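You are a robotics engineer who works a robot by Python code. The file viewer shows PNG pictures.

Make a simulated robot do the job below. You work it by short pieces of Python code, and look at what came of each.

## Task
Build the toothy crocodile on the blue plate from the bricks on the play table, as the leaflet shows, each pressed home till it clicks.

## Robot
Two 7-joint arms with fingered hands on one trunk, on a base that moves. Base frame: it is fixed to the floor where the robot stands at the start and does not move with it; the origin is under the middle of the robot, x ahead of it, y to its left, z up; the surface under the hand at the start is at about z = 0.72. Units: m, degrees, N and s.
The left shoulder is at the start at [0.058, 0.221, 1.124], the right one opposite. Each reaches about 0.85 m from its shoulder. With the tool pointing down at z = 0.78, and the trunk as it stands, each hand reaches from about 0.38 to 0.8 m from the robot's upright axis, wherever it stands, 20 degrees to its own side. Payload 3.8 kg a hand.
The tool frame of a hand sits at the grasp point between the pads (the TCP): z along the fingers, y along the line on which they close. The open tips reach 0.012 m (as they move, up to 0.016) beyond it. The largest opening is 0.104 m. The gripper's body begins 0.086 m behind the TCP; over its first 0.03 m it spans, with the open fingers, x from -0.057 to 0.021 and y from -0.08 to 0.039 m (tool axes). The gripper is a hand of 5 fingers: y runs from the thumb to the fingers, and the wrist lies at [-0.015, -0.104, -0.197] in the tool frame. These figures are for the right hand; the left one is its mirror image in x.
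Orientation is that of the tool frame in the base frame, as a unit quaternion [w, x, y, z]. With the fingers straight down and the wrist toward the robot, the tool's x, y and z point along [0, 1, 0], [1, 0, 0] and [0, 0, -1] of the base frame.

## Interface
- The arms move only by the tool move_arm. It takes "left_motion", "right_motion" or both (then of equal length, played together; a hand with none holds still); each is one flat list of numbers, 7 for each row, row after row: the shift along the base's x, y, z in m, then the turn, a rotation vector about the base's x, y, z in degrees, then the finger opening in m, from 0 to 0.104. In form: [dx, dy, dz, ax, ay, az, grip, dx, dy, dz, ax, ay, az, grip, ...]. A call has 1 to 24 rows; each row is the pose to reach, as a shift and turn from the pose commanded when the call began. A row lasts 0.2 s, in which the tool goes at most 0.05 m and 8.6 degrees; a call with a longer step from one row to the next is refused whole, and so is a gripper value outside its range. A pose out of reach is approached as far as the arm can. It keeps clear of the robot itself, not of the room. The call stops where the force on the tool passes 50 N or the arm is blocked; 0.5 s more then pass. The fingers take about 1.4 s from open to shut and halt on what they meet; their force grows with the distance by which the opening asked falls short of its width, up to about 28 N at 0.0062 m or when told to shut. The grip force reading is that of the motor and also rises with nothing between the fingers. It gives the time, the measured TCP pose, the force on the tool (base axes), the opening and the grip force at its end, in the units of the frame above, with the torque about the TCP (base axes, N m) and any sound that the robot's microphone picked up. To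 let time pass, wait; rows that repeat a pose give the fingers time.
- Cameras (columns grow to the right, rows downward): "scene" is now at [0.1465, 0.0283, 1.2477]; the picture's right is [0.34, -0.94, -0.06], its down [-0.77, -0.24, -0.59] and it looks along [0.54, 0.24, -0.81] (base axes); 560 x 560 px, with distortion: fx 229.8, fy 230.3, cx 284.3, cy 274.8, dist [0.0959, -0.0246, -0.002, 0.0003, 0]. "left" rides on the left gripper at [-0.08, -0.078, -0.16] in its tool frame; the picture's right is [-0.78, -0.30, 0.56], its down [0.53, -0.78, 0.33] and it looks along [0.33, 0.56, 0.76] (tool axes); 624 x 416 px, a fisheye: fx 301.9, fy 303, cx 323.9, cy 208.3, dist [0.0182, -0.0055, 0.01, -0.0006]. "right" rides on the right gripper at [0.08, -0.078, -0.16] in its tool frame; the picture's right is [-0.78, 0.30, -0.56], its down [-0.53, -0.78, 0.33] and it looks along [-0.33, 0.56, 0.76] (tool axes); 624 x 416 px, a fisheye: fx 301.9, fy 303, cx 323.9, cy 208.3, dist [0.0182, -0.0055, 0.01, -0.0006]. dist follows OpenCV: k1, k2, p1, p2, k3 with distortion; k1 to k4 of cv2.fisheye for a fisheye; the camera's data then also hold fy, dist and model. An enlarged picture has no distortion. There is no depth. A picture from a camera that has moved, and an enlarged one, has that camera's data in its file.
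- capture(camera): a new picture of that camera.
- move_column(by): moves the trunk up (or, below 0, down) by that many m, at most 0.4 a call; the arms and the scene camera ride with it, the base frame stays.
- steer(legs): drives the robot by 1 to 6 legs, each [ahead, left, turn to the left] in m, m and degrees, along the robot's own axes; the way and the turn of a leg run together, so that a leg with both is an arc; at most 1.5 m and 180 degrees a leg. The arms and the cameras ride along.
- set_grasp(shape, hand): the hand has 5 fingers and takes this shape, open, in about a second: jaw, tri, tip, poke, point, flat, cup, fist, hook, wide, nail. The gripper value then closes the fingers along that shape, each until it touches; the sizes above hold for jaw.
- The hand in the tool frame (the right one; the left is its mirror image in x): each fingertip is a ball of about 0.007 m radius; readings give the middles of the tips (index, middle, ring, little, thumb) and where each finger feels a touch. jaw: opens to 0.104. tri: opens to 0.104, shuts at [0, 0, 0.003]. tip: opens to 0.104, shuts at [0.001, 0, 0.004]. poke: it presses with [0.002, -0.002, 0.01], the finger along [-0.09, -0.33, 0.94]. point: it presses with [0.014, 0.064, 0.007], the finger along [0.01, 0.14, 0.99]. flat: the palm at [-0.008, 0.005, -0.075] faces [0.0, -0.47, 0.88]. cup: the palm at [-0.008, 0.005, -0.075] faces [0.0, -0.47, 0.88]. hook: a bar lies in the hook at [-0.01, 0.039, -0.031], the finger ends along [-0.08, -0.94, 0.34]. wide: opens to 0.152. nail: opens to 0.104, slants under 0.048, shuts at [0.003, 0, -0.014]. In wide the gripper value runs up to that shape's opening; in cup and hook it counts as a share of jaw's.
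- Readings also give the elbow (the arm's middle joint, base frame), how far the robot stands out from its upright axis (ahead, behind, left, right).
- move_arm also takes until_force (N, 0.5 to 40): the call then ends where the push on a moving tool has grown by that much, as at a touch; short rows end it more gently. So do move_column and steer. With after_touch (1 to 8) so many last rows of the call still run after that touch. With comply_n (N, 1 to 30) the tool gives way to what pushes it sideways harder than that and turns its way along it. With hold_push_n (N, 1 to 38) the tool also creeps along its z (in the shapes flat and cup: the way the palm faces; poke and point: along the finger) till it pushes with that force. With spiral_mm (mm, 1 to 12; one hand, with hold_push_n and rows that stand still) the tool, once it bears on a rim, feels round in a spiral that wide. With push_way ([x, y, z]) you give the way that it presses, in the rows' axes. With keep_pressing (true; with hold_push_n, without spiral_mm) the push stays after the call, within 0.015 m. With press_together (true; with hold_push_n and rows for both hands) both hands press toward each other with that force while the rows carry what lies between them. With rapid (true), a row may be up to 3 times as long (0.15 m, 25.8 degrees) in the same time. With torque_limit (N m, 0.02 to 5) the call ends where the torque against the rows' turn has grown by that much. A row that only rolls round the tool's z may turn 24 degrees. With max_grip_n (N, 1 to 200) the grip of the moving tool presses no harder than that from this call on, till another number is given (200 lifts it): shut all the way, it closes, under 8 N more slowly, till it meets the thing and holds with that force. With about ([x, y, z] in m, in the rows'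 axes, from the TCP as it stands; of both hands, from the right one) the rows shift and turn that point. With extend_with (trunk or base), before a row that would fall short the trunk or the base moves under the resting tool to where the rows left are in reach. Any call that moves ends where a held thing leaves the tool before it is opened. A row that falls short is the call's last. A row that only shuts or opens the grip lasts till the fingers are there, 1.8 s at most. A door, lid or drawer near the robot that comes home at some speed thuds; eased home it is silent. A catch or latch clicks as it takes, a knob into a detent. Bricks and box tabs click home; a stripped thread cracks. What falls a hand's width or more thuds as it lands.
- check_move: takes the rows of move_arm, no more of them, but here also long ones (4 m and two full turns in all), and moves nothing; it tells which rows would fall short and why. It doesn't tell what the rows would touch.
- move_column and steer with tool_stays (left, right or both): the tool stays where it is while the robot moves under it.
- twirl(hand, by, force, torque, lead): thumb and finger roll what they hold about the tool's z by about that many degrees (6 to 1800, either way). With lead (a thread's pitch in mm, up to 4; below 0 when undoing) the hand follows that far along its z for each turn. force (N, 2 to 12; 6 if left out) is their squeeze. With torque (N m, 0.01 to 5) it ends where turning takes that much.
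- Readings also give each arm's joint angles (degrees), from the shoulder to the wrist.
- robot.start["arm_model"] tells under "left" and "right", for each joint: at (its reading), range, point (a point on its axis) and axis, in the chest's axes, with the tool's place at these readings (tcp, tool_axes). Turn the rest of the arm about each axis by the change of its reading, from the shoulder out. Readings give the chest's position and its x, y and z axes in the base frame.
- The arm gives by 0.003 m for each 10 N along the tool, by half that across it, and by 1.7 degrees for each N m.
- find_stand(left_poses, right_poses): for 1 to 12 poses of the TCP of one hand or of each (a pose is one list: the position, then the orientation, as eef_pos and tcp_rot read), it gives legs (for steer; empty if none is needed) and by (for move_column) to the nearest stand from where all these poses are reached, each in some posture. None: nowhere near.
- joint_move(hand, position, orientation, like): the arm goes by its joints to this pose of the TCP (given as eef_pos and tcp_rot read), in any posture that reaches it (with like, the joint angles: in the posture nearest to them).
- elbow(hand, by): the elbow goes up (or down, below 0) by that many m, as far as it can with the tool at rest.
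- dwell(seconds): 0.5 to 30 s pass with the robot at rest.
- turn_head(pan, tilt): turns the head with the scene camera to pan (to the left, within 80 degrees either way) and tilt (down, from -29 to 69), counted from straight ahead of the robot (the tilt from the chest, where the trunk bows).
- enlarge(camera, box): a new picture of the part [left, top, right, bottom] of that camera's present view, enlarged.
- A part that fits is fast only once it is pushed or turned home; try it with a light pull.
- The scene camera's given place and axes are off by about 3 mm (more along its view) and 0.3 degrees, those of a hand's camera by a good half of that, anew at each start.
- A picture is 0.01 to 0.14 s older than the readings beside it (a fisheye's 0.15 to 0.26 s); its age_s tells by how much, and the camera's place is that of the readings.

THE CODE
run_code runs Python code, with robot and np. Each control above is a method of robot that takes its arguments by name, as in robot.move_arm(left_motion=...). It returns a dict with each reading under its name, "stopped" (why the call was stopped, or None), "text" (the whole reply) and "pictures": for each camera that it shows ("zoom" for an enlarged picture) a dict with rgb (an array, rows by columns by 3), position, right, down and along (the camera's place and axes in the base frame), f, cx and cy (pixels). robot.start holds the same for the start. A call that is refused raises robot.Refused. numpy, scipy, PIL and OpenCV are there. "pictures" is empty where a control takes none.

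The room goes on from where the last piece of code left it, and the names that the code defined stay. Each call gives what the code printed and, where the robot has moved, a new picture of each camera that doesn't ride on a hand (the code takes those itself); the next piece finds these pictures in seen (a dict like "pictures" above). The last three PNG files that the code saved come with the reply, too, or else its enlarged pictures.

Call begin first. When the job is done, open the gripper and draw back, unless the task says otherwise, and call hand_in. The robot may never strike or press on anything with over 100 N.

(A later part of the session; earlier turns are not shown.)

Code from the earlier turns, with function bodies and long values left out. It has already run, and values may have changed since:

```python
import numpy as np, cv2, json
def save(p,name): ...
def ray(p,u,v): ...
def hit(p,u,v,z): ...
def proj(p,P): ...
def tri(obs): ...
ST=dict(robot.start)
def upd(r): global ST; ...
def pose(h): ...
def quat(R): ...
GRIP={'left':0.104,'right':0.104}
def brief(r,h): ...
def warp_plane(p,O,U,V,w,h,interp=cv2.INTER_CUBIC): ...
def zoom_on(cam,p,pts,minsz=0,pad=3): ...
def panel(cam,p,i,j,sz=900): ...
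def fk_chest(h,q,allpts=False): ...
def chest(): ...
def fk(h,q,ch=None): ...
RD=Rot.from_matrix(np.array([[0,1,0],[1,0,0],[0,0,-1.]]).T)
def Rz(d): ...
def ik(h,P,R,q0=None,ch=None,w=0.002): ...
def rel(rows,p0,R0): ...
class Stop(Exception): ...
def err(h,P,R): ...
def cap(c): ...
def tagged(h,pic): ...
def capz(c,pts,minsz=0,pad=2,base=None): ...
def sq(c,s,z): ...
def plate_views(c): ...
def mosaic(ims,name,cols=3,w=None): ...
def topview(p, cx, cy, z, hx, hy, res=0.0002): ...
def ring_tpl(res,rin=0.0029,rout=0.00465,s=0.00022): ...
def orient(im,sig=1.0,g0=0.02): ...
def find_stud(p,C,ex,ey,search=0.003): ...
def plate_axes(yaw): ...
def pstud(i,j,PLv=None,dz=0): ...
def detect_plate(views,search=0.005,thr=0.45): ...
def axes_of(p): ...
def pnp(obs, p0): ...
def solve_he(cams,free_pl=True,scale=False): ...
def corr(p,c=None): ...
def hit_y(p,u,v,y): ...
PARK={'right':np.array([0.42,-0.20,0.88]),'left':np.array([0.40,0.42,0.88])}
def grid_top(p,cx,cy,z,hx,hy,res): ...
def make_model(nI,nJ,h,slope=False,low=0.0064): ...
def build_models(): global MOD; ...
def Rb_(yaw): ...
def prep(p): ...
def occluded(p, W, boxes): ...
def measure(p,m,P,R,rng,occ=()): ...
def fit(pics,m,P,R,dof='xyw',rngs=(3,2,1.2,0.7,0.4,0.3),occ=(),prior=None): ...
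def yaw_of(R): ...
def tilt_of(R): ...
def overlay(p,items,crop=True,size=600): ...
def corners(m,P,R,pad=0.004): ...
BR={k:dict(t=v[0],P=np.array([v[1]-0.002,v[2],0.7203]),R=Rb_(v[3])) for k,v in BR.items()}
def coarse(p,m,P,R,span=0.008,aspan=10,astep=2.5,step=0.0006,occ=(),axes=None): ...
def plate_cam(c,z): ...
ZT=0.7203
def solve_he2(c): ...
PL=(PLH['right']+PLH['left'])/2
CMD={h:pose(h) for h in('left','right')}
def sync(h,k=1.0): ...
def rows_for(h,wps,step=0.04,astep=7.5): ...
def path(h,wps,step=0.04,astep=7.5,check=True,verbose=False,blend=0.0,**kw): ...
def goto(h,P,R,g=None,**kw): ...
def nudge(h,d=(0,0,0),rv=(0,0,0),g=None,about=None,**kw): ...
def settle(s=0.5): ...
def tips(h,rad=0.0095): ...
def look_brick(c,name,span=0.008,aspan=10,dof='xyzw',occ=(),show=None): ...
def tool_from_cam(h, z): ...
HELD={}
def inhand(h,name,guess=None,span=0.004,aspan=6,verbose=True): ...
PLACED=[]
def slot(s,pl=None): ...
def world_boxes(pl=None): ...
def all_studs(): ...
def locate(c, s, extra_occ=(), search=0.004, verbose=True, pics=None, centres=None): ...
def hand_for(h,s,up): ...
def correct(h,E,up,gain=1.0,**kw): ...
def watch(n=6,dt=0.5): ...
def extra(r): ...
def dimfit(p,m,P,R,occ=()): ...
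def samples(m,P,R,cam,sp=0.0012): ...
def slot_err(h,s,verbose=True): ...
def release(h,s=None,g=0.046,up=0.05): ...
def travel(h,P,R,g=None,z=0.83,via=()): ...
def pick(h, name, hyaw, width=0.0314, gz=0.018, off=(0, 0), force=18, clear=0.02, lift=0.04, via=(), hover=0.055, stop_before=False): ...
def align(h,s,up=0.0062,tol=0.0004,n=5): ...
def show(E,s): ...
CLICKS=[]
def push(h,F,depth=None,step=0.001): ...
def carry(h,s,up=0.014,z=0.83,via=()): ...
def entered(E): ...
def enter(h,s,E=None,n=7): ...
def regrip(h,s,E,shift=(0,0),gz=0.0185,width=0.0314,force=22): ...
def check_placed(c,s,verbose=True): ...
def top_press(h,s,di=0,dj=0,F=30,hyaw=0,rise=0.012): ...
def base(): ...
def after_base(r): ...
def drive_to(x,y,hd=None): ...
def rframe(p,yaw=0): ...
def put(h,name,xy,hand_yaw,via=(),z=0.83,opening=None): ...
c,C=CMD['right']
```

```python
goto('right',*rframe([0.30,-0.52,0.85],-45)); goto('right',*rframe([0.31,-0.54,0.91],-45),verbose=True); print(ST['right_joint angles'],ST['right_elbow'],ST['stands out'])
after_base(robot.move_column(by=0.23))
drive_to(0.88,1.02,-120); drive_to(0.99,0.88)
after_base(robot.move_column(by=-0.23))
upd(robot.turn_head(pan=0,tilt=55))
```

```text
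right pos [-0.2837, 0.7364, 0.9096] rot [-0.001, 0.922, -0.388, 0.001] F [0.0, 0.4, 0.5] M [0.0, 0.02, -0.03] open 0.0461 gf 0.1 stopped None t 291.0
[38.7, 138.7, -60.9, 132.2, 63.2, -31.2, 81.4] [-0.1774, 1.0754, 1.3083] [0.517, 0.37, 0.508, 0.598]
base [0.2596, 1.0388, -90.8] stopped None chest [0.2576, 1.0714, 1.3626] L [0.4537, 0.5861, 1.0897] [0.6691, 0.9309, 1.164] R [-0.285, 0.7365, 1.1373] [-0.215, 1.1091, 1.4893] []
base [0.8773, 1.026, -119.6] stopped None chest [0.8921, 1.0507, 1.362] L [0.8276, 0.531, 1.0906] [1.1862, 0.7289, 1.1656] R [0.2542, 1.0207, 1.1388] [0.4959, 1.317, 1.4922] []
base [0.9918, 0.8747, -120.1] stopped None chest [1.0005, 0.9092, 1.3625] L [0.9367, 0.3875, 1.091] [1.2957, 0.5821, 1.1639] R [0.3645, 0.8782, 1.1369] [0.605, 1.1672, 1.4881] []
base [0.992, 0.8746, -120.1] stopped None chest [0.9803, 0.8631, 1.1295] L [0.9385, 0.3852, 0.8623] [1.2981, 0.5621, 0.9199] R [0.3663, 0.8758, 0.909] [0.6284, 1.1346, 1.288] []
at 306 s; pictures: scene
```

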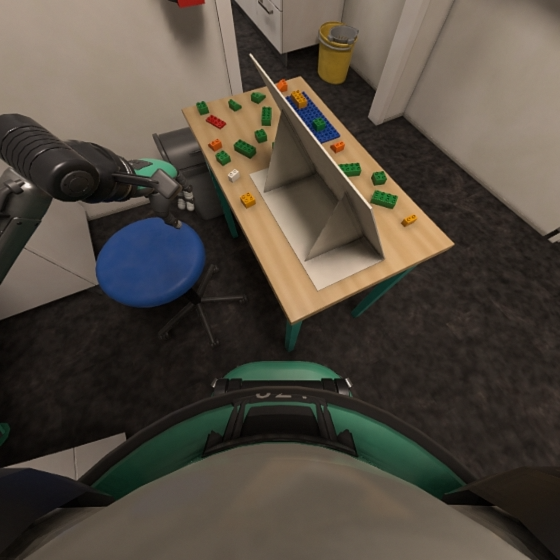

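```python
after_base(robot.move_column(by=-0.08))
r=upd(robot.set_grasp(shape='tip',hand='left')); GRIP['left']=0.1
nudge('left',g=0.05)
b=BR['white']; R=Rz(yaw_of(b['R'])-180)*RD
print(ik('left',b['P']+[0,0,0.018],R),robot.find_stand(left_poses=[list(b['P']+[0,0,dz])+quat(R) for dz in(0.018,0.08)])['text'])
pick('left','white',-180,lift=0.05,force=15); print(ST['left_joint angles'],ST['left_elbow'],ST['left_fingertips'])
```

```text
base [0.992, 0.8746, -120.1] stopped None chest [0.9642, 0.8334, 1.0419] L [0.9392, 0.3865, 0.7808] [1.2963, 0.5463, 0.8286] R [0.3674, 0.8757, 0.8308] [0.6487, 1.1095, 1.2193] []
(array([ 64.75082906,  16.54056923, -24.97395398,  66.96780298,
        44.07656572, -72.80400729, -21.56964552]), np.float64(0.0003590287193515005)) legs: []
by: -0.1
white left coarse 0.69 P [764.6 194.6 720.5] yaw 22.7 tilt [0. 0.] inl 0.96 med 0.042
white left coarse 0.67 P [765.4 193.6 720.4] yaw 22.7 tilt [0. 0.] inl 0.99 med 0.037
  grasp error [-0.2 -0.8 -0.1] [0.  0.  0.1] F [0.4, -0.3, 0.3]
white left coarse 0.66 P [765.1 195.4 721.3] yaw 22.9 tilt [0. 0.] inl 0.99 med 0.035
  grasp error [0.5 0.4 0.1] [ 0.  -0.1  0.1] F [0.5, 0.9, 0.5]
left pos [0.7634, 0.1945, 0.7392] rot [0.001, 0.832, -0.555, 0.0] F [0.3, -0.2, -0.2] M [-0.04, -0.01, 0.0] open 0.0295 gf 15.0 stopped None t 320.0
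[[-0.0005, 0.0182, 0.0027], None, None, None, [0.001, -0.0141, 0.0039]]
in hand white coarse 0.57 [-0.93  1.19 16.65] rot [ 0.03  1.43 -0.5 ] inl 0.97 med 0.018 world [762.4 194.3 772.4]
[70.4, 20.7, -30.3, 70.1, 49.5, -75.9, -16.1] [1.0935, 0.4376, 0.8879] [[-0.0022, 0.0216, 0.0039], [0.0089, -0.0029, -0.0587], [0.0251, -0.0041, -0.0653], [0.0374, -0.0066, -0.0698], [-0.0002, -0.0189, 0.0025]]
at 322 s; pictures: scene, m.png
```

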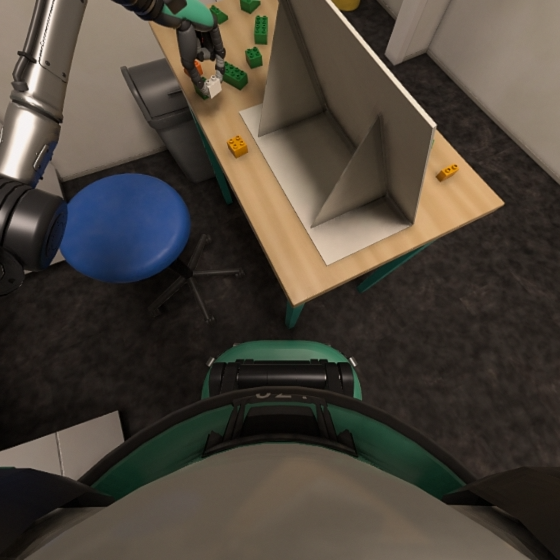

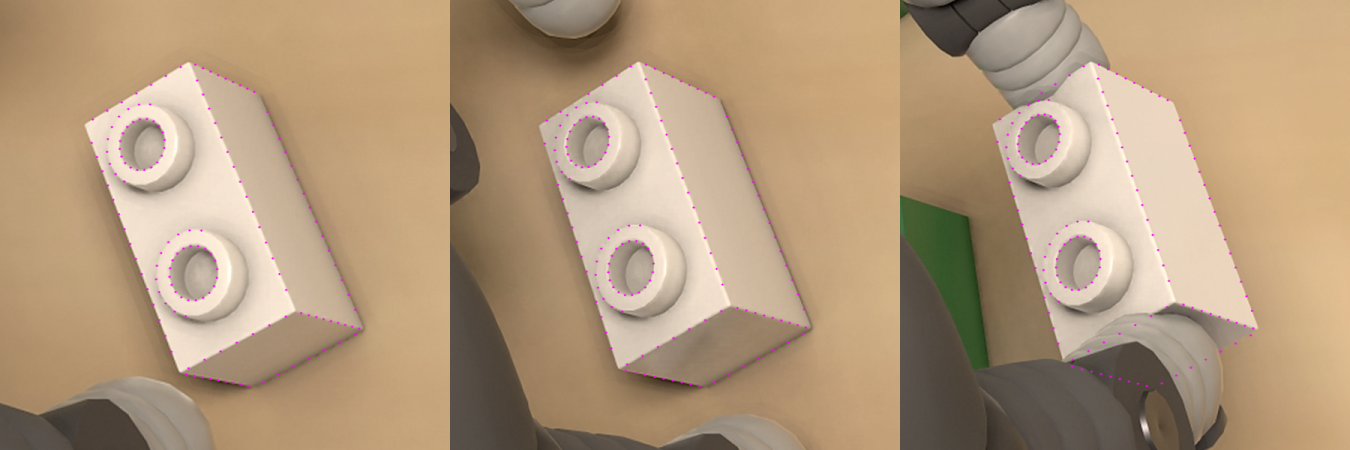

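```python
c,C=CMD['left']
path('left',[([0.80,0.23,0.80],C),rframe([0.48,0.20,0.80],-15)],blend=0.4)
after_base(robot.move_column(by=0.31))
drive_to(0.88,1.03,-90); drive_to(0.26,1.05)
after_base(robot.move_column(by=-0.23))
put('left','white',(0.44,0.638),-140); print(ST['left_joint angles'],ST['left_elbow'])
```

```text
base [0.9919, 0.8746, -120.1] stopped None chest [1.0033, 0.9047, 1.3634] L [0.9245, 0.3582, 1.1081] [1.2772, 0.5564, 1.1757] R [0.3666, 0.8756, 1.1369] [0.6059, 1.1721, 1.4828] []
base [0.8765, 1.0312, -89.5] stopped None chest [0.8763, 1.0628, 1.3638] L [1.0825, 0.5503, 1.1083] [1.2892, 0.9026, 1.1793] R [0.3402, 0.7175, 1.1391] [0.3989, 1.0942, 1.4852] []
base [0.2619, 1.0541, -90.0] stopped None chest [0.2627, 1.0862, 1.3627] L [0.4662, 0.5712, 1.1083] [0.6746, 0.9188, 1.1773] R [-0.2749, 0.7404, 1.1382] [-0.2135, 1.1205, 1.4843] []
base [0.262, 1.0541, -90.0] stopped None chest [0.2616, 1.0369, 1.1297] L [0.464, 0.5714, 0.8804] [0.6871, 0.9035, 0.9337] R [-0.2763, 0.7412, 0.9103] [-0.1804, 1.1027, 1.2857] []
set down [ 0.8 -0.2  0.8] True
white left coarse 0.67 P [441.1 636.  720.8] yaw 40.5 tilt [0. 0.] inl 0.88 med 0.04
[9.1, 53.4, -15.2, 125.4, 61.1, -62.4, -15.0] [0.7143, 0.9697, 0.9438]
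at 349 s; pictures: scene, m.png
```

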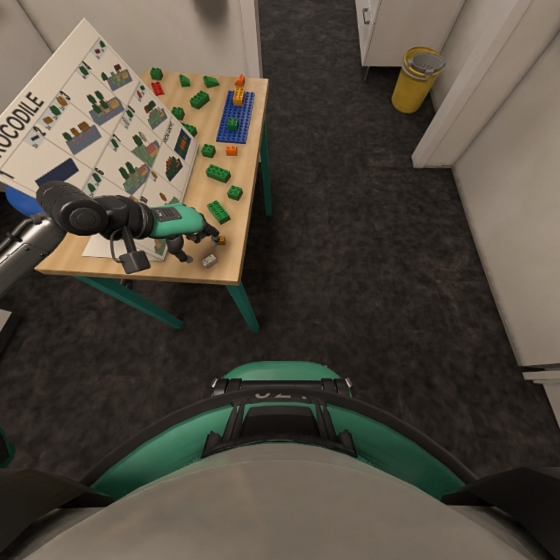

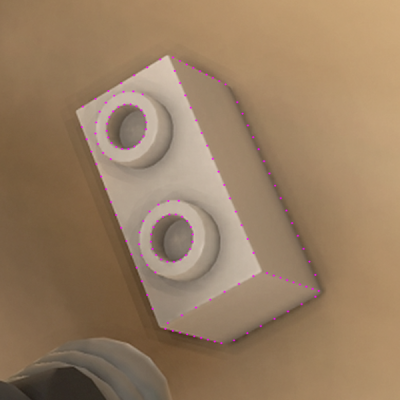

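```python
c,C=CMD['left']; path('left',[(c+[-0.01,0,0.05],C),rframe([0.46,0.18,0.86],-10)],blend=0.4)
after_base(robot.move_column(by=0.23))
r=upd(robot.set_grasp(shape='tri',hand='left')); nudge('left',g=0.05)
drive_to(0.88,1.02,-120); drive_to(0.99,0.88)
after_base(robot.move_column(by=-0.23))
b=BR['y22']; R=Rz(yaw_of(b['R'])-180)*RD
travel('left',b['P']+[0.004,0,0.06],R,0.048); settle()
P,R,info,z=look_brick('left','y22',occ=tips('left')); b.update(P=P,R=R)
save(cap('left'),'l.png'); save(capz('scene',sq((0.76,0.30),0.09,0.72)+sq((0.76,0.30),0.09,0.86)),'z.png')
```

```text
base [0.262, 1.054, -90.0] stopped None chest [0.262, 1.0839, 1.3619] L [0.4413, 0.5939, 1.0892] [0.657, 0.9334, 1.1492] R [-0.2761, 0.7419, 1.1382] [-0.216, 1.1198, 1.4842] []
base [0.8877, 1.0231, -119.6] stopped None chest [0.9005, 1.0483, 1.3609] L [0.813, 0.5345, 1.0899] [1.1665, 0.7221, 1.1549] R [0.2634, 1.0188, 1.1394] [0.5045, 1.3161, 1.483] []
base [0.9864, 0.8799, -119.9] stopped None chest [0.9998, 0.9097, 1.3611] L [0.9126, 0.3933, 1.0917] [1.2696, 0.5758, 1.1533] R [0.3623, 0.8798, 1.1374] [0.6045, 1.1736, 1.4832] []
base [0.9865, 0.8799, -119.9] stopped None chest [0.9777, 0.8648, 1.1294] L [0.9117, 0.391, 0.8614] [1.2624, 0.5626, 0.9042] R [0.3645, 0.8785, 0.9097] [0.63, 1.1424, 1.2849] []
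y22 left coarse 0.79 P [769.5 295.9 720.6] yaw 4.6 tilt [0. 0.] inl 1.0 med 0.039
at 371 s; pictures: scene, l.png, z.png
```

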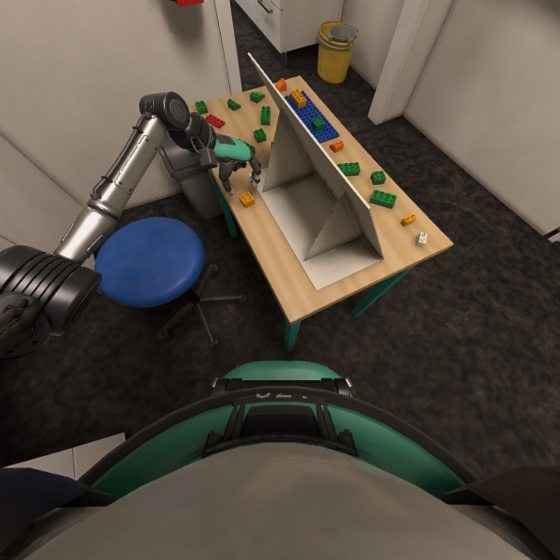

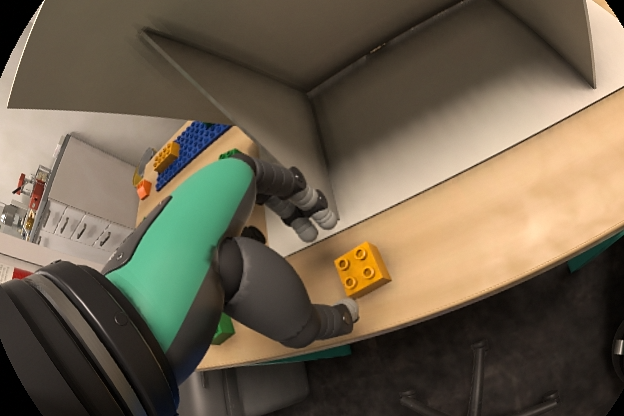

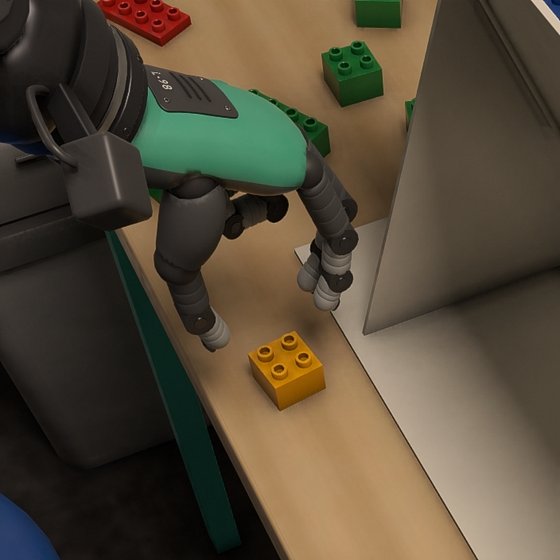

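```python
_travel=travel
def travel(h,P,R,g=None,z=0.83,via=()):
    c,C=CMD[h]; P=np.array(P,float)
    if np.linalg.norm(c[:2]-P[:2])<0.012 and (R*C.inv()).magnitude()<0.1 and not via: goto(h,P,R,g,step=0.02)
    else: _travel(h,P,R,g,z,via)
pick('left','y22',-180,clear=0.016,lift=0.05)
c,C=CMD['left']
path('left',[([0.81,0.31,0.83],C),rframe([0.46,0.18,0.86],-10)],blend=0.4)
```

```text
y22 left coarse 0.80 P [769.1 295.7 720.2] yaw 4.5 tilt [0. 0.] inl 1.0 med 0.032
y22 left coarse 0.74 P [768.  296.6 720.8] yaw 4.5 tilt [0. 0.] inl 1.0 med 0.026
  grasp error [-0.  -0.1  0.7] [-0.3 -0.1 -0.3] F [0.5, -0.7, 0.4]
left pos [0.7676, 0.2962, 0.7387] rot [0.0, 0.736, -0.677, -0.003] F [0.4, -0.4, -0.2] M [0.04, 0.02, -0.01] open 0.0272 gf 18.1 stopped None t 377.4
[[-0.0094, 0.0158, 0.0029], [0.0092, 0.014, 0.004], None, None, [-0.0002, -0.0162, 0.0034]]
in hand y22 coarse 0.66 [-0.25  0.07 17.05] rot [0.73 0.38 2.02] inl 0.9 med 0.024 world [768.  295.8 770.6]
at 382 s; pictures: scene, m.png
```

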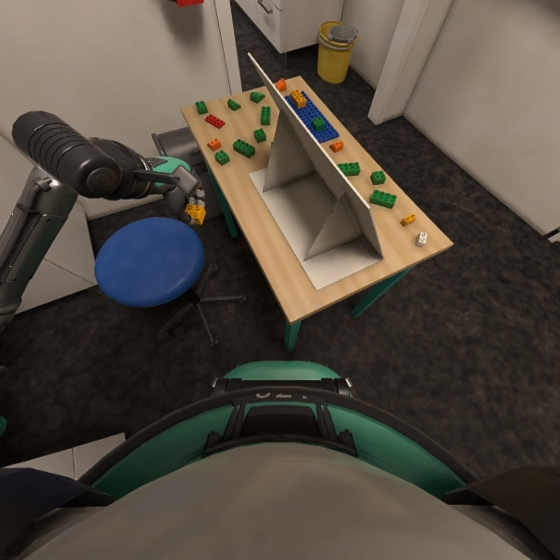

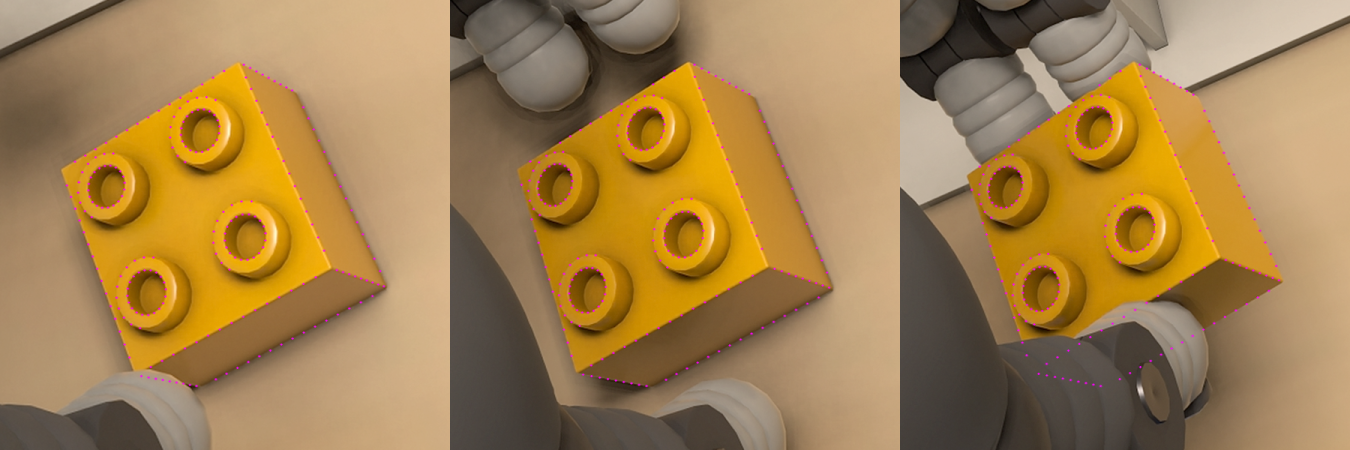

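```python
after_base(robot.move_column(by=0.23))
drive_to(0.88,1.04,-90); drive_to(0.04,1.06,0)
goto('right',*rframe([0.46,-0.30,1.10],-10),verbose=True); print(ST['right_elbow'],ST['stands out'])
drive_to(-0.01,0.75); drive_to(-0.005,0.06,0)
after_base(robot.move_column(by=-0.23))
upd(robot.turn_head(pan=10,tilt=48)); print(ST['right_joint angles'],ST['left_joint angles'])
```

```text
base [0.9864, 0.8798, -119.9] stopped None chest [1.0009, 0.9057, 1.3589] L [0.9132, 0.3906, 1.087] [1.2641, 0.5829, 1.1457] R [0.364, 0.8772, 1.1368] [0.6067, 1.1739, 1.4828] []
base [0.8802, 1.042, -89.8] stopped None chest [0.8797, 1.0686, 1.3602] L [1.0616, 0.5805, 1.0898] [1.2713, 0.9214, 1.1453] R [0.3435, 0.7236, 1.1387] [0.4033, 1.1003, 1.4841] []
base [0.0432, 1.0524, -0.1] stopped None chest [0.0133, 1.0509, 1.3593] L [0.5027, 1.2298, 1.0891] [0.1654, 1.4423, 1.1481] R [0.3542, 0.5117, 1.1388] [-0.0236, 0.5741, 1.4846] []
right pos [0.5031, 0.7519, 1.1016] rot [0.0, 0.767, 0.642, 0.002] F [0.3, -0.3, -0.9] M [0.0, -0.02, -0.02] open 0.0461 gf 0.1 stopped None t 400.9
[0.1372, 0.5599, 1.287] [0.525, 0.384, 0.465, 0.568]
base [-0.0178, 0.7469, -0.1] stopped None chest [-0.0399, 0.7495, 1.3607] L [0.4521, 0.9272, 1.0884] [0.1108, 1.1358, 1.1461] R [0.4507, 0.4475, 1.1006] [0.0821, 0.2529, 1.2858] []
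base [0.0051, 0.0597, -0.0] stopped None chest [-0.0257, 0.0584, 1.3589] L [0.464, 0.2387, 1.0908] [0.1245, 0.4459, 1.1462] R [0.4665, -0.2396, 1.1015] [0.0973, -0.4355, 1.2883] []
base [0.0051, 0.0599, -0.0] stopped None chest [0.0247, 0.0569, 1.1248] L [0.4625, 0.2378, 0.8611] [0.1433, 0.4522, 0.8971] R [0.4657, -0.2393, 0.8726] [0.1103, -0.4475, 1.0626] []
[23.4, 79.1, -20.1, 131.8, 46.7, -71.6, 59.3] [22.7, 38.3, -16.9, 132.3, 30.2, -90.7, 28.2]
at 413 s; pictures: scene
```

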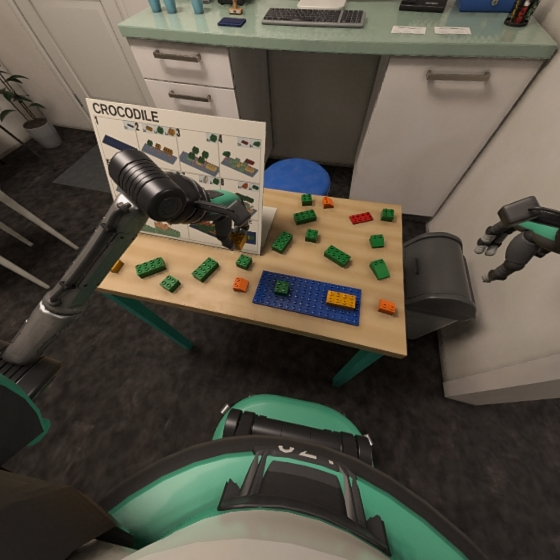

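```python
def canon(h,s,want=0):
    name,gp,gR=HELD[h]; t=BR[name]['t']; sy={'22':(0,90,180,270),'s2':(0,),'s3':(0,)}.get(t,(0,180)); best=None
    for a in sy:
        g2=gR*Rz(a); tR=Rb_(s[4])*g2.inv(); d=(tR*(Rz(want)*RD).inv()).magnitude()
        if best is None or d<best[0]: best=(d,g2)
    if best[0]>0.3: raise Stop('hand yaw does not suit')
    HELD[h]=(name,gp,best[1])
def upd_plate(L,k=0.6):
    if L['n']>=12:
        PL[:2]+=k*(L['P'][:2]-PL[:2]); PL[3]+=k*(yaw_of(L['R'])-PL[3])
def seat(h,s,F,E=None,width=0.0314,hyaw=0,open_extra=0.012):
    c=push(h,F); E=slot_err(h,s,False); upd_plate(E['L'])
    nudge(h,[0,0,0.0015]); nudge(h,g=width+open_extra); nudge(h,[0,0,0.012],step=0.006); sync(h)
    return c,E
def finish(h,s,E,c,hyaw=0,F=28):
    m=MOD[BR[s[0]]['t']]
    for it in range(3):
        if c: break
        # press toward the high side
        a=np.radians(E['a']); ha,hb=(m['a'],m['b']) if s[4]%180==0 else (m['b'],m['a'])
        di=-np.sign(a[1])*0.016 if (ha>0.03 and abs(E['a'][1])>0.35) else 0
        dj=np.sign(a[0])*0.016 if (hb>0.03 and abs(E['a'][0])>0.35) else 0
        if len(m['prof'])==5: di=(m['nI']-1)*0.008
        print('top press',di,dj); c=top_press(h,s,di,dj,F=F+3*it,hyaw=hyaw); sync(h)
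        if not c:
            nudge(h,[0,0,0.012],g=0.04); settle(); E=check_placed(h,s)
    nudge(h,[0,0,0.018],g=max(0.04,GRIP[h]),step=0.01); settle(); E=check_placed(h,s); show(E,s); upd_plate(E['L'])
    if c: PLACED.append(s); CLICKS.append(s[0]); print('CLICKED',s[0],len(PLACED))
    else: print('NO CLICK',s[0])
    return E
def place(h,s,want=0,F=24,width=0.0314,z=0.82,via=(),open_extra=0.012):
    canon(h,s,want); carry(h,s,z=z,via=via); E=align(h,s); upd_plate(E['L']); E=enter(h,s)
    c,E=seat(h,s,F,width=width,open_extra=open_extra); return finish(h,s,E,c,hyaw=want)
s=('y22',7.5,2.5,0.0,0)
canon('left',s); carry('left',s,up=0.025); E=slot_err('left',s); upd_plate(E['L'],1.0); show(E,s)
```

```text
in hand y22 coarse 0.67 [ 0.58  0.66 17.29] rot [0.19 0.13 1.47] inl 0.9 med 0.036 world [425.1  69.7 750.4]
plate by left [422.3  70.6 730.8] yaw -3.97 tilt [-0.12 -0.  ] n 45 / 45 med 0.039
  offset from slot I,J,up mm [ 0.72  2.92 23.64] rot [ 0.   -0.65 -0.82] inl 0.9 n 45
at 416 s; pictures: scene, m.png
```

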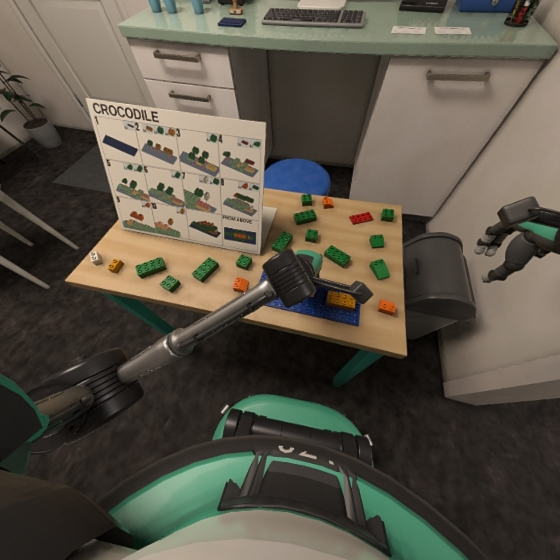

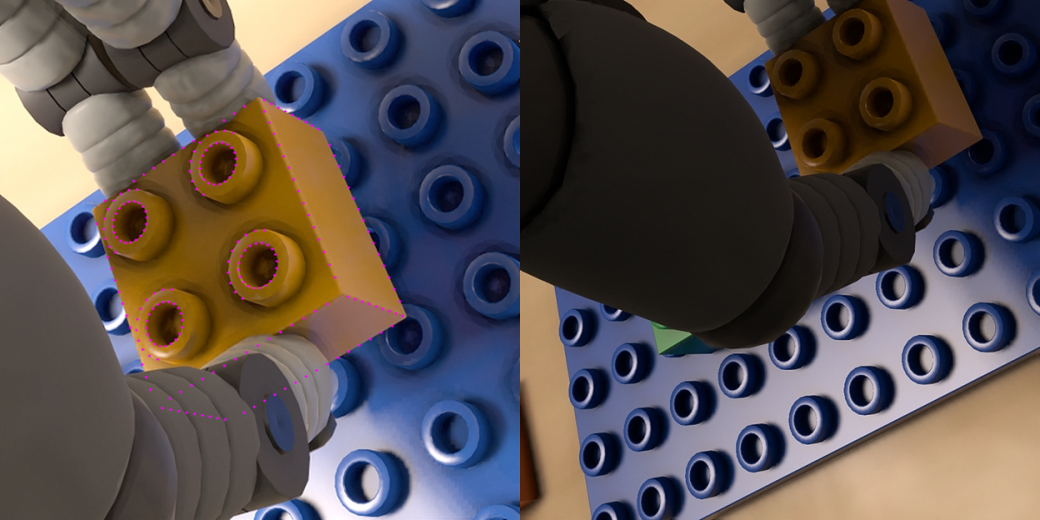

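```python
correct('left',E,0.011,step=0.007); settle()
E=align('left',s); E=enter('left',s)
c,E=seat('left',s,24); E=finish('left',s,E,c)
```

```text
offset from slot I,J,up mm [ 0.08 -0.69 11.01] rot [-0.32  0.4   0.01] inl 0.87 n 39
  offset from slot I,J,up mm [ 0.52 -0.18  7.45] rot [ 0.3   0.02 -0.03] inl 0.87 n 38
  offset from slot I,J,up mm [-0.82  0.71  6.27] rot [ 0.32  0.04 -0.04] inl 0.85 n 39
  offset from slot I,J,up mm [ 0.46 -0.2   5.92] rot [-0.21  0.01  0.02] inl 0.87 n 38
  offset from slot I,J,up mm [-0.37 -0.06  6.3 ] rot [-0.19 -0.01  0.01] inl 0.86 n 38
push 3.5 ['stopped in row 9 (left hand): the force on the tool changed '] F [-0.3, -0.5, 0.7]
  offset from slot I,J,up mm [ 0.15 -0.17  3.46] rot [-0.17  0.38 -0.19] inl 0.86 n 38
push 24 ['heard: click', 'stopped in row 19 (left hand): the force on the tool changed'] F [1.2, 0.2, 5.7]
  offset from slot I,J,up mm [ 0.1  -0.15  0.19] rot [-0.05  0.18 -0.31] inl 0.91 n 38
  placed y22 I,J,up mm [ 0.09 -0.1   0.32] rot [ 0.04  0.25 -0.35] inl 0.98 n 39 plate [419.8  69.6 730.9] -4.44
CLICKED y22 3
at 433 s; pictures: scene, m.png
```

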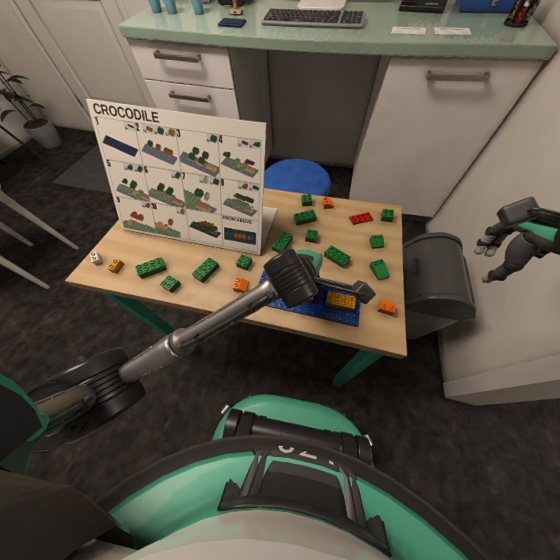

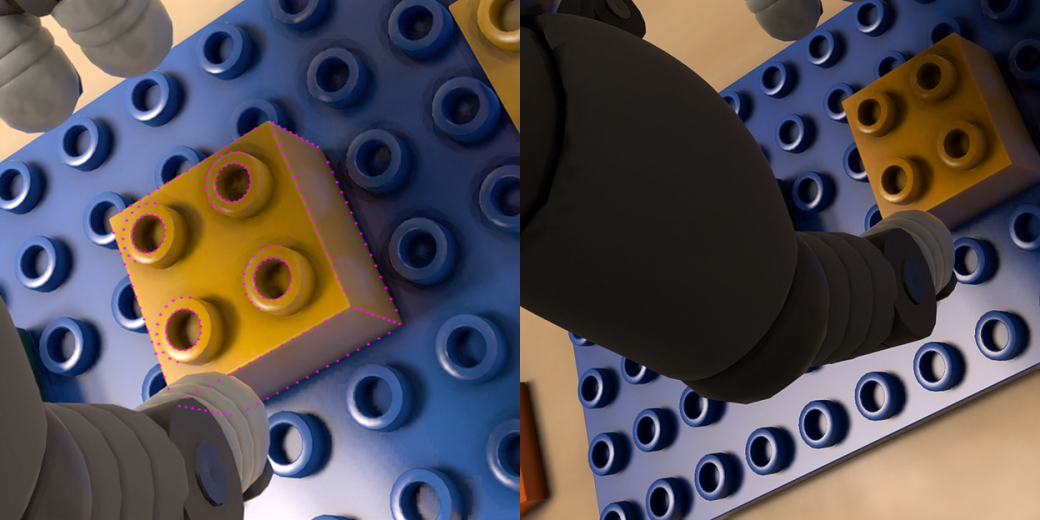

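```python
BR['g22e'].update(P=np.array([0.4945,0.2505,ZT]),R=Rb_(-14.4))
pick('left','g22e',-90,lift=0.04,via=[([0.44,0.20,0.83],Rz(-70)*RD)]); print(ST['left_joint angles'],ST['left_elbow'])
```

```text
g22e left coarse 0.79 P [494.4 249.7 720.3] yaw -14.4 tilt [0. 0.] inl 0.99 med 0.031
g22e left coarse 0.72 P [492.1 249.9 720.7] yaw -14.3 tilt [0. 0.] inl 1.0 med 0.038
  grasp error [ 0.1  0.3 -0. ] [ 0.5 -0.2 -0.2] F [0.5, 0.9, 0.0]
left pos [0.4924, 0.2501, 0.7387] rot [0.003, 0.992, -0.123, 0.0] F [0.0, 0.5, -0.8] M [-0.02, 0.0, -0.03] open 0.0246 gf 18.0 stopped None t 443.5
[[-0.0088, 0.0146, 0.0041], [0.0091, 0.0147, 0.0049], None, None, [0.0001, -0.0168, 0.0033]]
in hand g22e coarse 0.60 [-0.03 -0.75 17.71] rot [ 0.38  0.38 -1.41] inl 0.89 med 0.035 world [493.1 250.8 760.3]
[45.1, 38.3, -31.8, 85.5, 85.2, -93.5, -78.1] [0.2204, 0.4486, 0.9373]
at 446 s; pictures: scene, m.png
```

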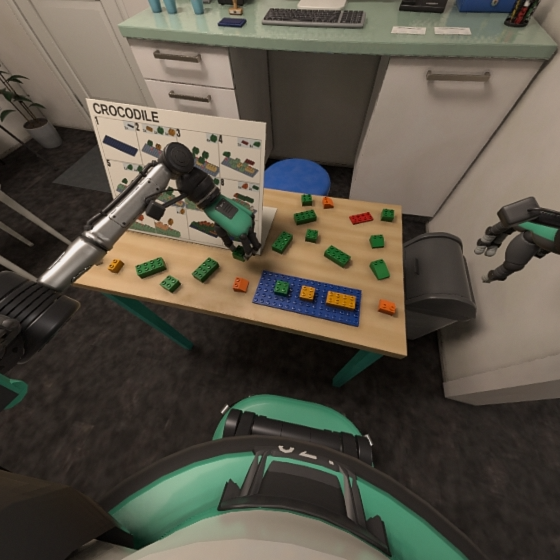

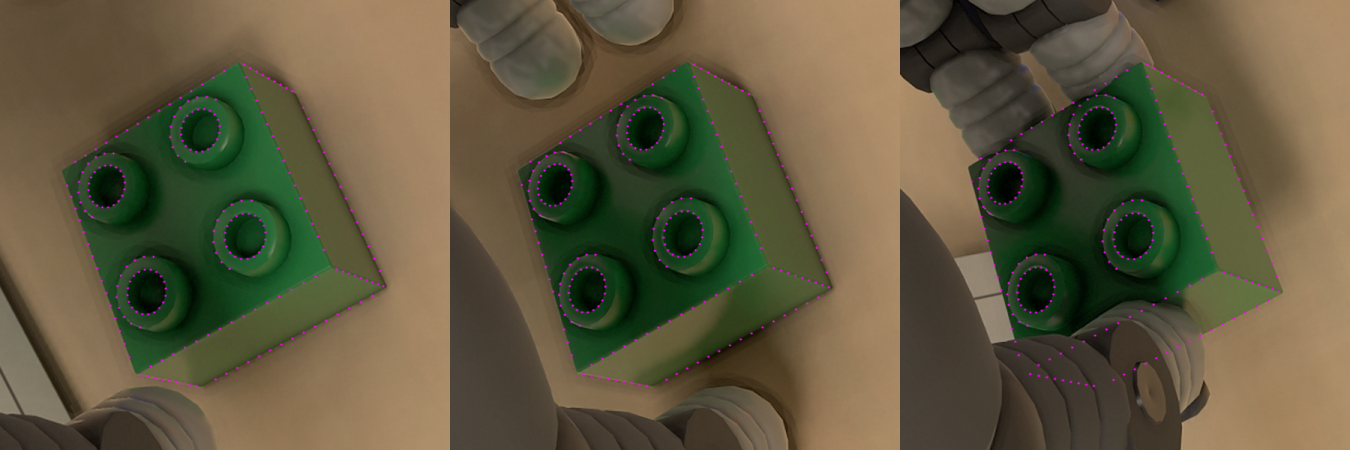

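```python
def approach(h,s,want=0,clear_up=0.028,bias=(0,0),z=0.82,via=(),to=0.009):
    canon(h,s,want); carry(h,s,up=clear_up,z=z,via=via)
    for it in range(4):
        E=slot_err(h,s,False); upd_plate(E['L'])
        if E['info']['inl']<0.5 or E['L']['n']<8 or np.abs(E['e'][:2]).max()>0.007 or np.abs(E['a']).max()>8: show(E,s); raise Stop('doubtful measurement')
        Eb=dict(E); Eb['e']=E['e']-[bias[0],bias[1],0]
        if np.abs(Eb['e'][:2]).max()<0.0006 and np.abs(E['a']).max()<0.9: break
        correct(h,Eb,clear_up-0.001*it,gain=1 if it==0 else 0.8); settle()
    r=correct(h,Eb,to,gain=0.5,step=0.003,until_force=4); settle()
    if r['stopped']:
        E=slot_err(h,s); show(E,s); raise Stop('touched on the way down')
def place(h,s,want=0,F=24,width=0.0314,z=0.82,via=(),open_extra=0.012,clear_up=0.028,bias=(0,0)):
    approach(h,s,want,clear_up,bias,z,via); E=align(h,s,tol=0.0005); upd_plate(E['L']); E=enter(h,s)
    c,E=seat(h,s,F,width=width,open_extra=open_extra); return finish(h,s,E,c,hyaw=want)
s=('g22e',5.5,4.5,0.0,0)
E=place('left',s,bias=(0,0.0015),via=[([0.45,0.19,0.82],Rz(-70)*RD)],open_extra=0.010)
```

```text
offset from slot I,J,up mm [-0.04 -1.3  27.  ] rot [-0.3  -0.09  0.69] inl 0.95 n 53
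  offset from slot I,J,up mm [ 0.29  1.66 28.62] rot [-0.31 -0.05  0.18] inl 0.95 n 55
  offset from slot I,J,up mm [0.38 2.27 8.63] rot [0.61 0.39 1.14] inl 0.86 n 52
  offset from slot I,J,up mm [-0.14  0.07  6.12] rot [-0.44 -0.31 -0.62] inl 0.85 n 51
push 3.5 ['stopped in row 9 (left hand): the force on the tool changed '] F [0.2, -0.5, 0.2]
  offset from slot I,J,up mm [ 0.01 -0.01  3.36] rot [-0.17  0.11 -0.31] inl 0.84 n 52
push 24 ['heard: click', 'stopped in row 21 (left hand): the force on the tool changed'] F [1.2, -0.8, 4.3]
  offset from slot I,J,up mm [-0.03  0.01  0.03] rot [-0.05  0.01 -0.34] inl 0.84 n 50
off the commanded pose by [ 0.0001 -0.0015  0.0038] [-0.4 -0.5  0.3]
  placed g22e I,J,up mm [ 0.01 -0.15  0.26] rot [-0.24  0.15 -0.21] inl 0.94 n 52 plate [419.9  72.3 730.4] -4.87
CLICKED g22e 4
at 468 s; pictures: scene, m.png
```

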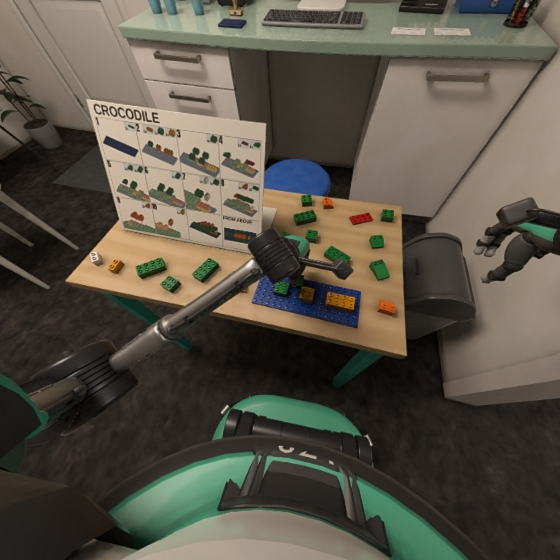

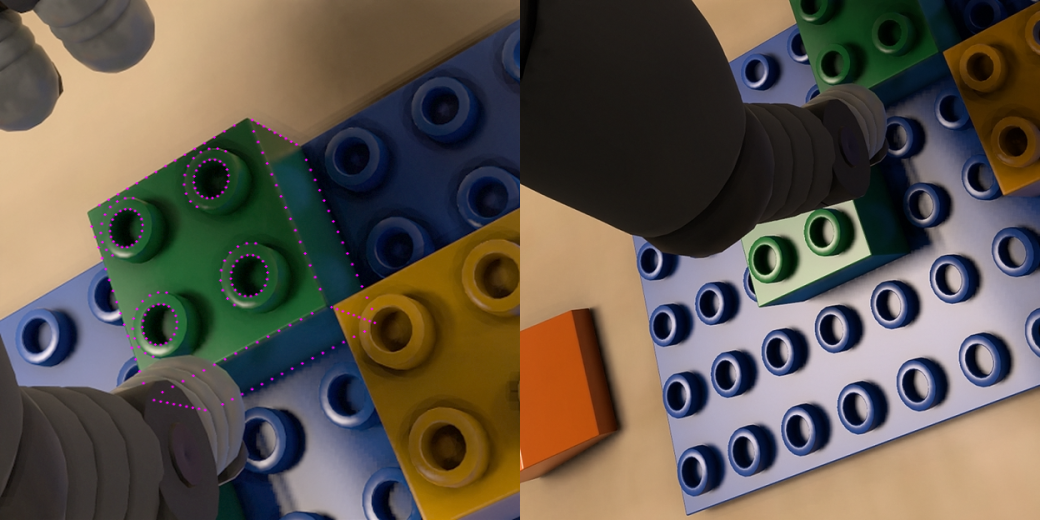

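```python
def inhand(h,name,guess=None,span=0.004,aspan=6,verbose=True):
    m=MOD[BR[name]['t']]; base_=corr(tagged(h,cap(h))); tp,tR=tool_from_cam(h,base_)
    gp,gR=guess or HELD[h][1:]
    P,R=tp+tR.apply(gp),tR*gR
    z=corr(capz(h,corners(m,P,R,0.008),minsz=104,base=base_)); tp,tR=tool_from_cam(h,z); P,R=tp+tR.apply(gp),tR*gR
    occ=tips(h)+[(a,b_,dict(c_,a=c_['a']-0.001,b=c_['b']-0.001,h=c_['h']-0.001)) for a,b_,c_ in world_boxes()]
    s_,P,R=coarse(z,m,P,R,span,aspan,astep=2,occ=occ)
    P,R,info=fit([z],m,P,R,'xyzuvw',rngs=(1.5,1.2,0.9,0.7,0.5,0.4,0.3,0.3),occ=occ)
    gp,gR=tR.inv().apply(P-tp),tR.inv()*R
    if info['inl']>0.45: HELD[h]=(name,gp,gR)
    if verbose: print('in hand',name,'coarse %.2f'%s_,(gp*1000).round(2),'rot',np.degrees((RD*gR*Rb_(round(yaw_of(RD*gR)/90)*90).inv()).as_rotvec()).round(2),'inl',info['inl'],'med',info['med'],'world',(P*1000).round(1))
    return P,R,info,z
def shape(h,sh,g=0.05):
    if ST[h+'_shape']!=sh:
        c,C=CMD[h]
        if c[2]<0.82: goto(h,np.r_[c[:2],0.83],C)
        upd(robot.set_grasp(shape=sh,hand=h)); GRIP[h]=0.1; nudge(h,g=g)
shape('left','tip')
pick('left','g22f',0,force=18,gz=0.0185)
s=('g22f',5.5,0.5,0.0,0)
E=place('left',s,bias=(0,-0.0015),z=0.81,open_extra=0.008)
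```

```text
g22f left coarse 0.73 P [397.2 414.4 720.8] yaw -21.1 tilt [0. 0.] inl 0.95 med 0.03
g22f left coarse 0.75 P [397.2 414.7 721. ] yaw -21.2 tilt [0. 0.] inl 0.96 med 0.039
  grasp error [-0.6 -0.1 -1. ] [-0.  -0.2 -0.2] F [-0.3, -0.3, -0.6]
g22f left coarse 0.76 P [397.  414.2 720.8] yaw -21.3 tilt [0. 0.] inl 0.95 med 0.038
  grasp error [-0.5 -0.1  0.1] [-0.  -0.  -0.2] F [-0.1, 0.0, -0.3]
left pos [0.3986, 0.4154, 0.7395] rot [0.0, 0.825, 0.565, 0.002] F [0.6, -0.2, -0.1] M [-0.01, 0.0, 0.0] open 0.0248 gf 17.9 stopped None t 481.1
[[0.0003, 0.0158, 0.0043], None, None, None, [-0.0003, -0.0152, 0.0027]]
in hand g22f coarse 0.63 [-0.06  0.94 17.97] rot [-0.12  0.61 -0.12] inl 0.93 med 0.027 world [396.4 414.1 760.3]
  offset from slot I,J,up mm [-1.0e-02 -5.6e-01  2.9e+01] rot [-0.25 -0.11 -0.11] inl 0.9 n 24
  offset from slot I,J,up mm [ 0.25 -1.42 27.73] rot [-0.28 -0.03 -0.05] inl 0.88 n 23
  offset from slot I,J,up mm [ 0.84 -1.08  9.29] rot [ 0.27  0.04 -0.16] inl 0.89 n 25
  offset from slot I,J,up mm [-0.54 -0.45  6.61] rot [ 0.01 -0.01  0.05] inl 0.88 n 24
  offset from slot I,J,up mm [ 0.44 -0.12  6.4 ] rot [0.01 0.06 0.07] inl 0.9 n 25
push 3.5 ['stopped in row 9 (left hand): the force on the tool changed '] F [-0.6, 0.2, 1.3]
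  offset from slot I,J,up mm [ 0.14 -0.12  3.6 ] rot [ 0.27  0.44 -0.  ] inl 0.91 n 24
push 24 ['heard: click', 'stopped in row 23 (left hand): the force on the tool changed'] F [0.8, -0.8, 4.4]
  offset from slot I,J,up mm [ 0.09 -0.08  0.3 ] rot [0.13 0.06 0.02] inl 0.9 n 25
  placed g22f I,J,up mm [ 0.05 -0.04  0.44] rot [ 0.19  0.08 -0.07] inl 0.97 n 27 plate [419.7  71.8 730.5] -4.6
CLICKED g22f 5
at 506 s; pictures: scene, m.png
```

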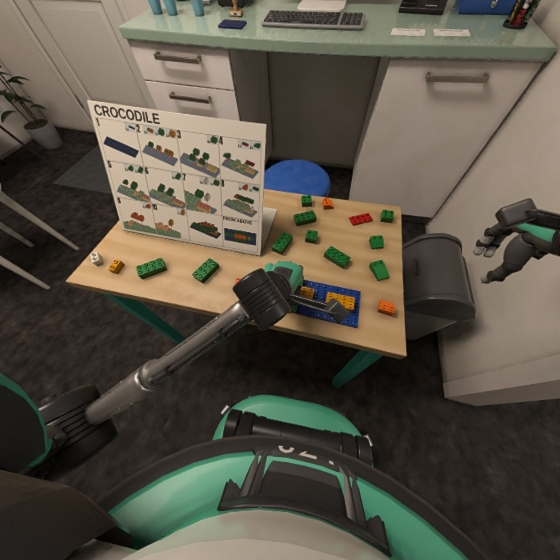

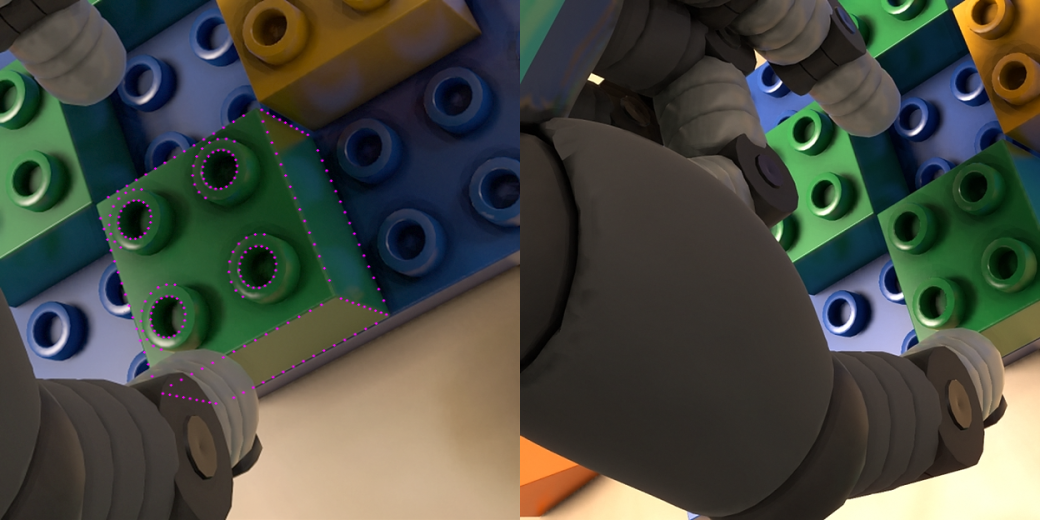

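```python
PARK['left']=np.array([0.45,0.44,0.85]); PARK['right']=np.array([0.465,-0.22,0.86])
def park(h):
    travel(h,PARK[h],RD,g=0.05,z=max(0.83,min(0.85,CMD[h][0][2]+0.02)))
park('left'); sync('right'); shape('right','tip')
pick('right','g22b',0,force=18,gz=0.0185); print(ST['right_joint angles'],ST['right_elbow'])
s=('g22b',9.5,4.5,0.0,0)
E=place('right',s,bias=(0,0.0015),z=0.81,open_extra=0.008)
```

```text
g22b right coarse 0.73 P [614.1  81.4 720.8] yaw -5.1 tilt [0. 0.] inl 1.0 med 0.018
g22b right coarse 0.73 P [617.1  81.2 721. ] yaw -5.2 tilt [0. 0.] inl 1.0 med 0.024
  grasp error [-0.8 -0.1  0.1] [-0.2 -0.  -0.4] F [0.4, 0.2, 0.4]
g22b right coarse 0.70 P [615.4  80.6 720.6] yaw -5.1 tilt [0. 0.] inl 1.0 med 0.031
  grasp error [-0.1  0.  -0.3] [-0.1 -0.1  0.2] F [0.0, 0.0, -0.6]
right pos [0.6151, 0.0797, 0.7397] rot [-0.001, 0.739, 0.674, 0.0] F [-0.6, 0.1, 1.3] M [0.0, -0.01, 0.0] open 0.0237 gf 18.3 stopped None t 521.2
[[0.0018, 0.0162, 0.0036], None, None, None, [0.0008, -0.0162, 0.0031]]
in hand g22b coarse 0.63 [-0.11  0.97 18.23] rot [-0.05 -0.08  0.94] inl 0.91 med 0.015 world [615.3  81.5 761. ]
[58.7, 6.9, -57.2, 76.3, 12.2, -80.1, 58.1] [0.296, -0.1729, 0.9399]
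  offset from slot I,J,up mm [-1.54 -1.14 26.28] rot [-0.95  1.4  -0.89] inl 0.89 n 61
  offset from slot I,J,up mm [-0.35  1.75 28.76] rot [-0.02  0.1   0.08] inl 0.88 n 64
  offset from slot I,J,up mm [-0.32  2.03  8.88] rot [-0.1   0.09  0.04] inl 0.89 n 61
  offset from slot I,J,up mm [ 0.14 -0.21  6.44] rot [-0.14  0.09  0.04] inl 0.88 n 61
push 3.5 ['stopped in row 9 (right hand): the force on the tool changed'] F [-0.5, 0.2, 1.4]
  offset from slot I,J,up mm [ 0.12 -0.07  3.45] rot [ 0.45 -0.03 -0.99] inl 0.85 n 61
push 24 ['heard: click', 'stopped in row 21 (right hand): the force on the tool change'] F [1.1, 2.0, 3.3]
  offset from slot I,J,up mm [ 0.01 -0.01  0.08] rot [-0.14 -0.04 -0.23] inl 0.88 n 61
  placed g22b I,J,up mm [ 0.02 -0.08  0.32] rot [-0.09 -0.1  -0.19] inl 0.99 n 61 plate [421.5  70.8 730.6] -5.15
CLICKED g22b 6
at 543 s; pictures: scene, m.png
```

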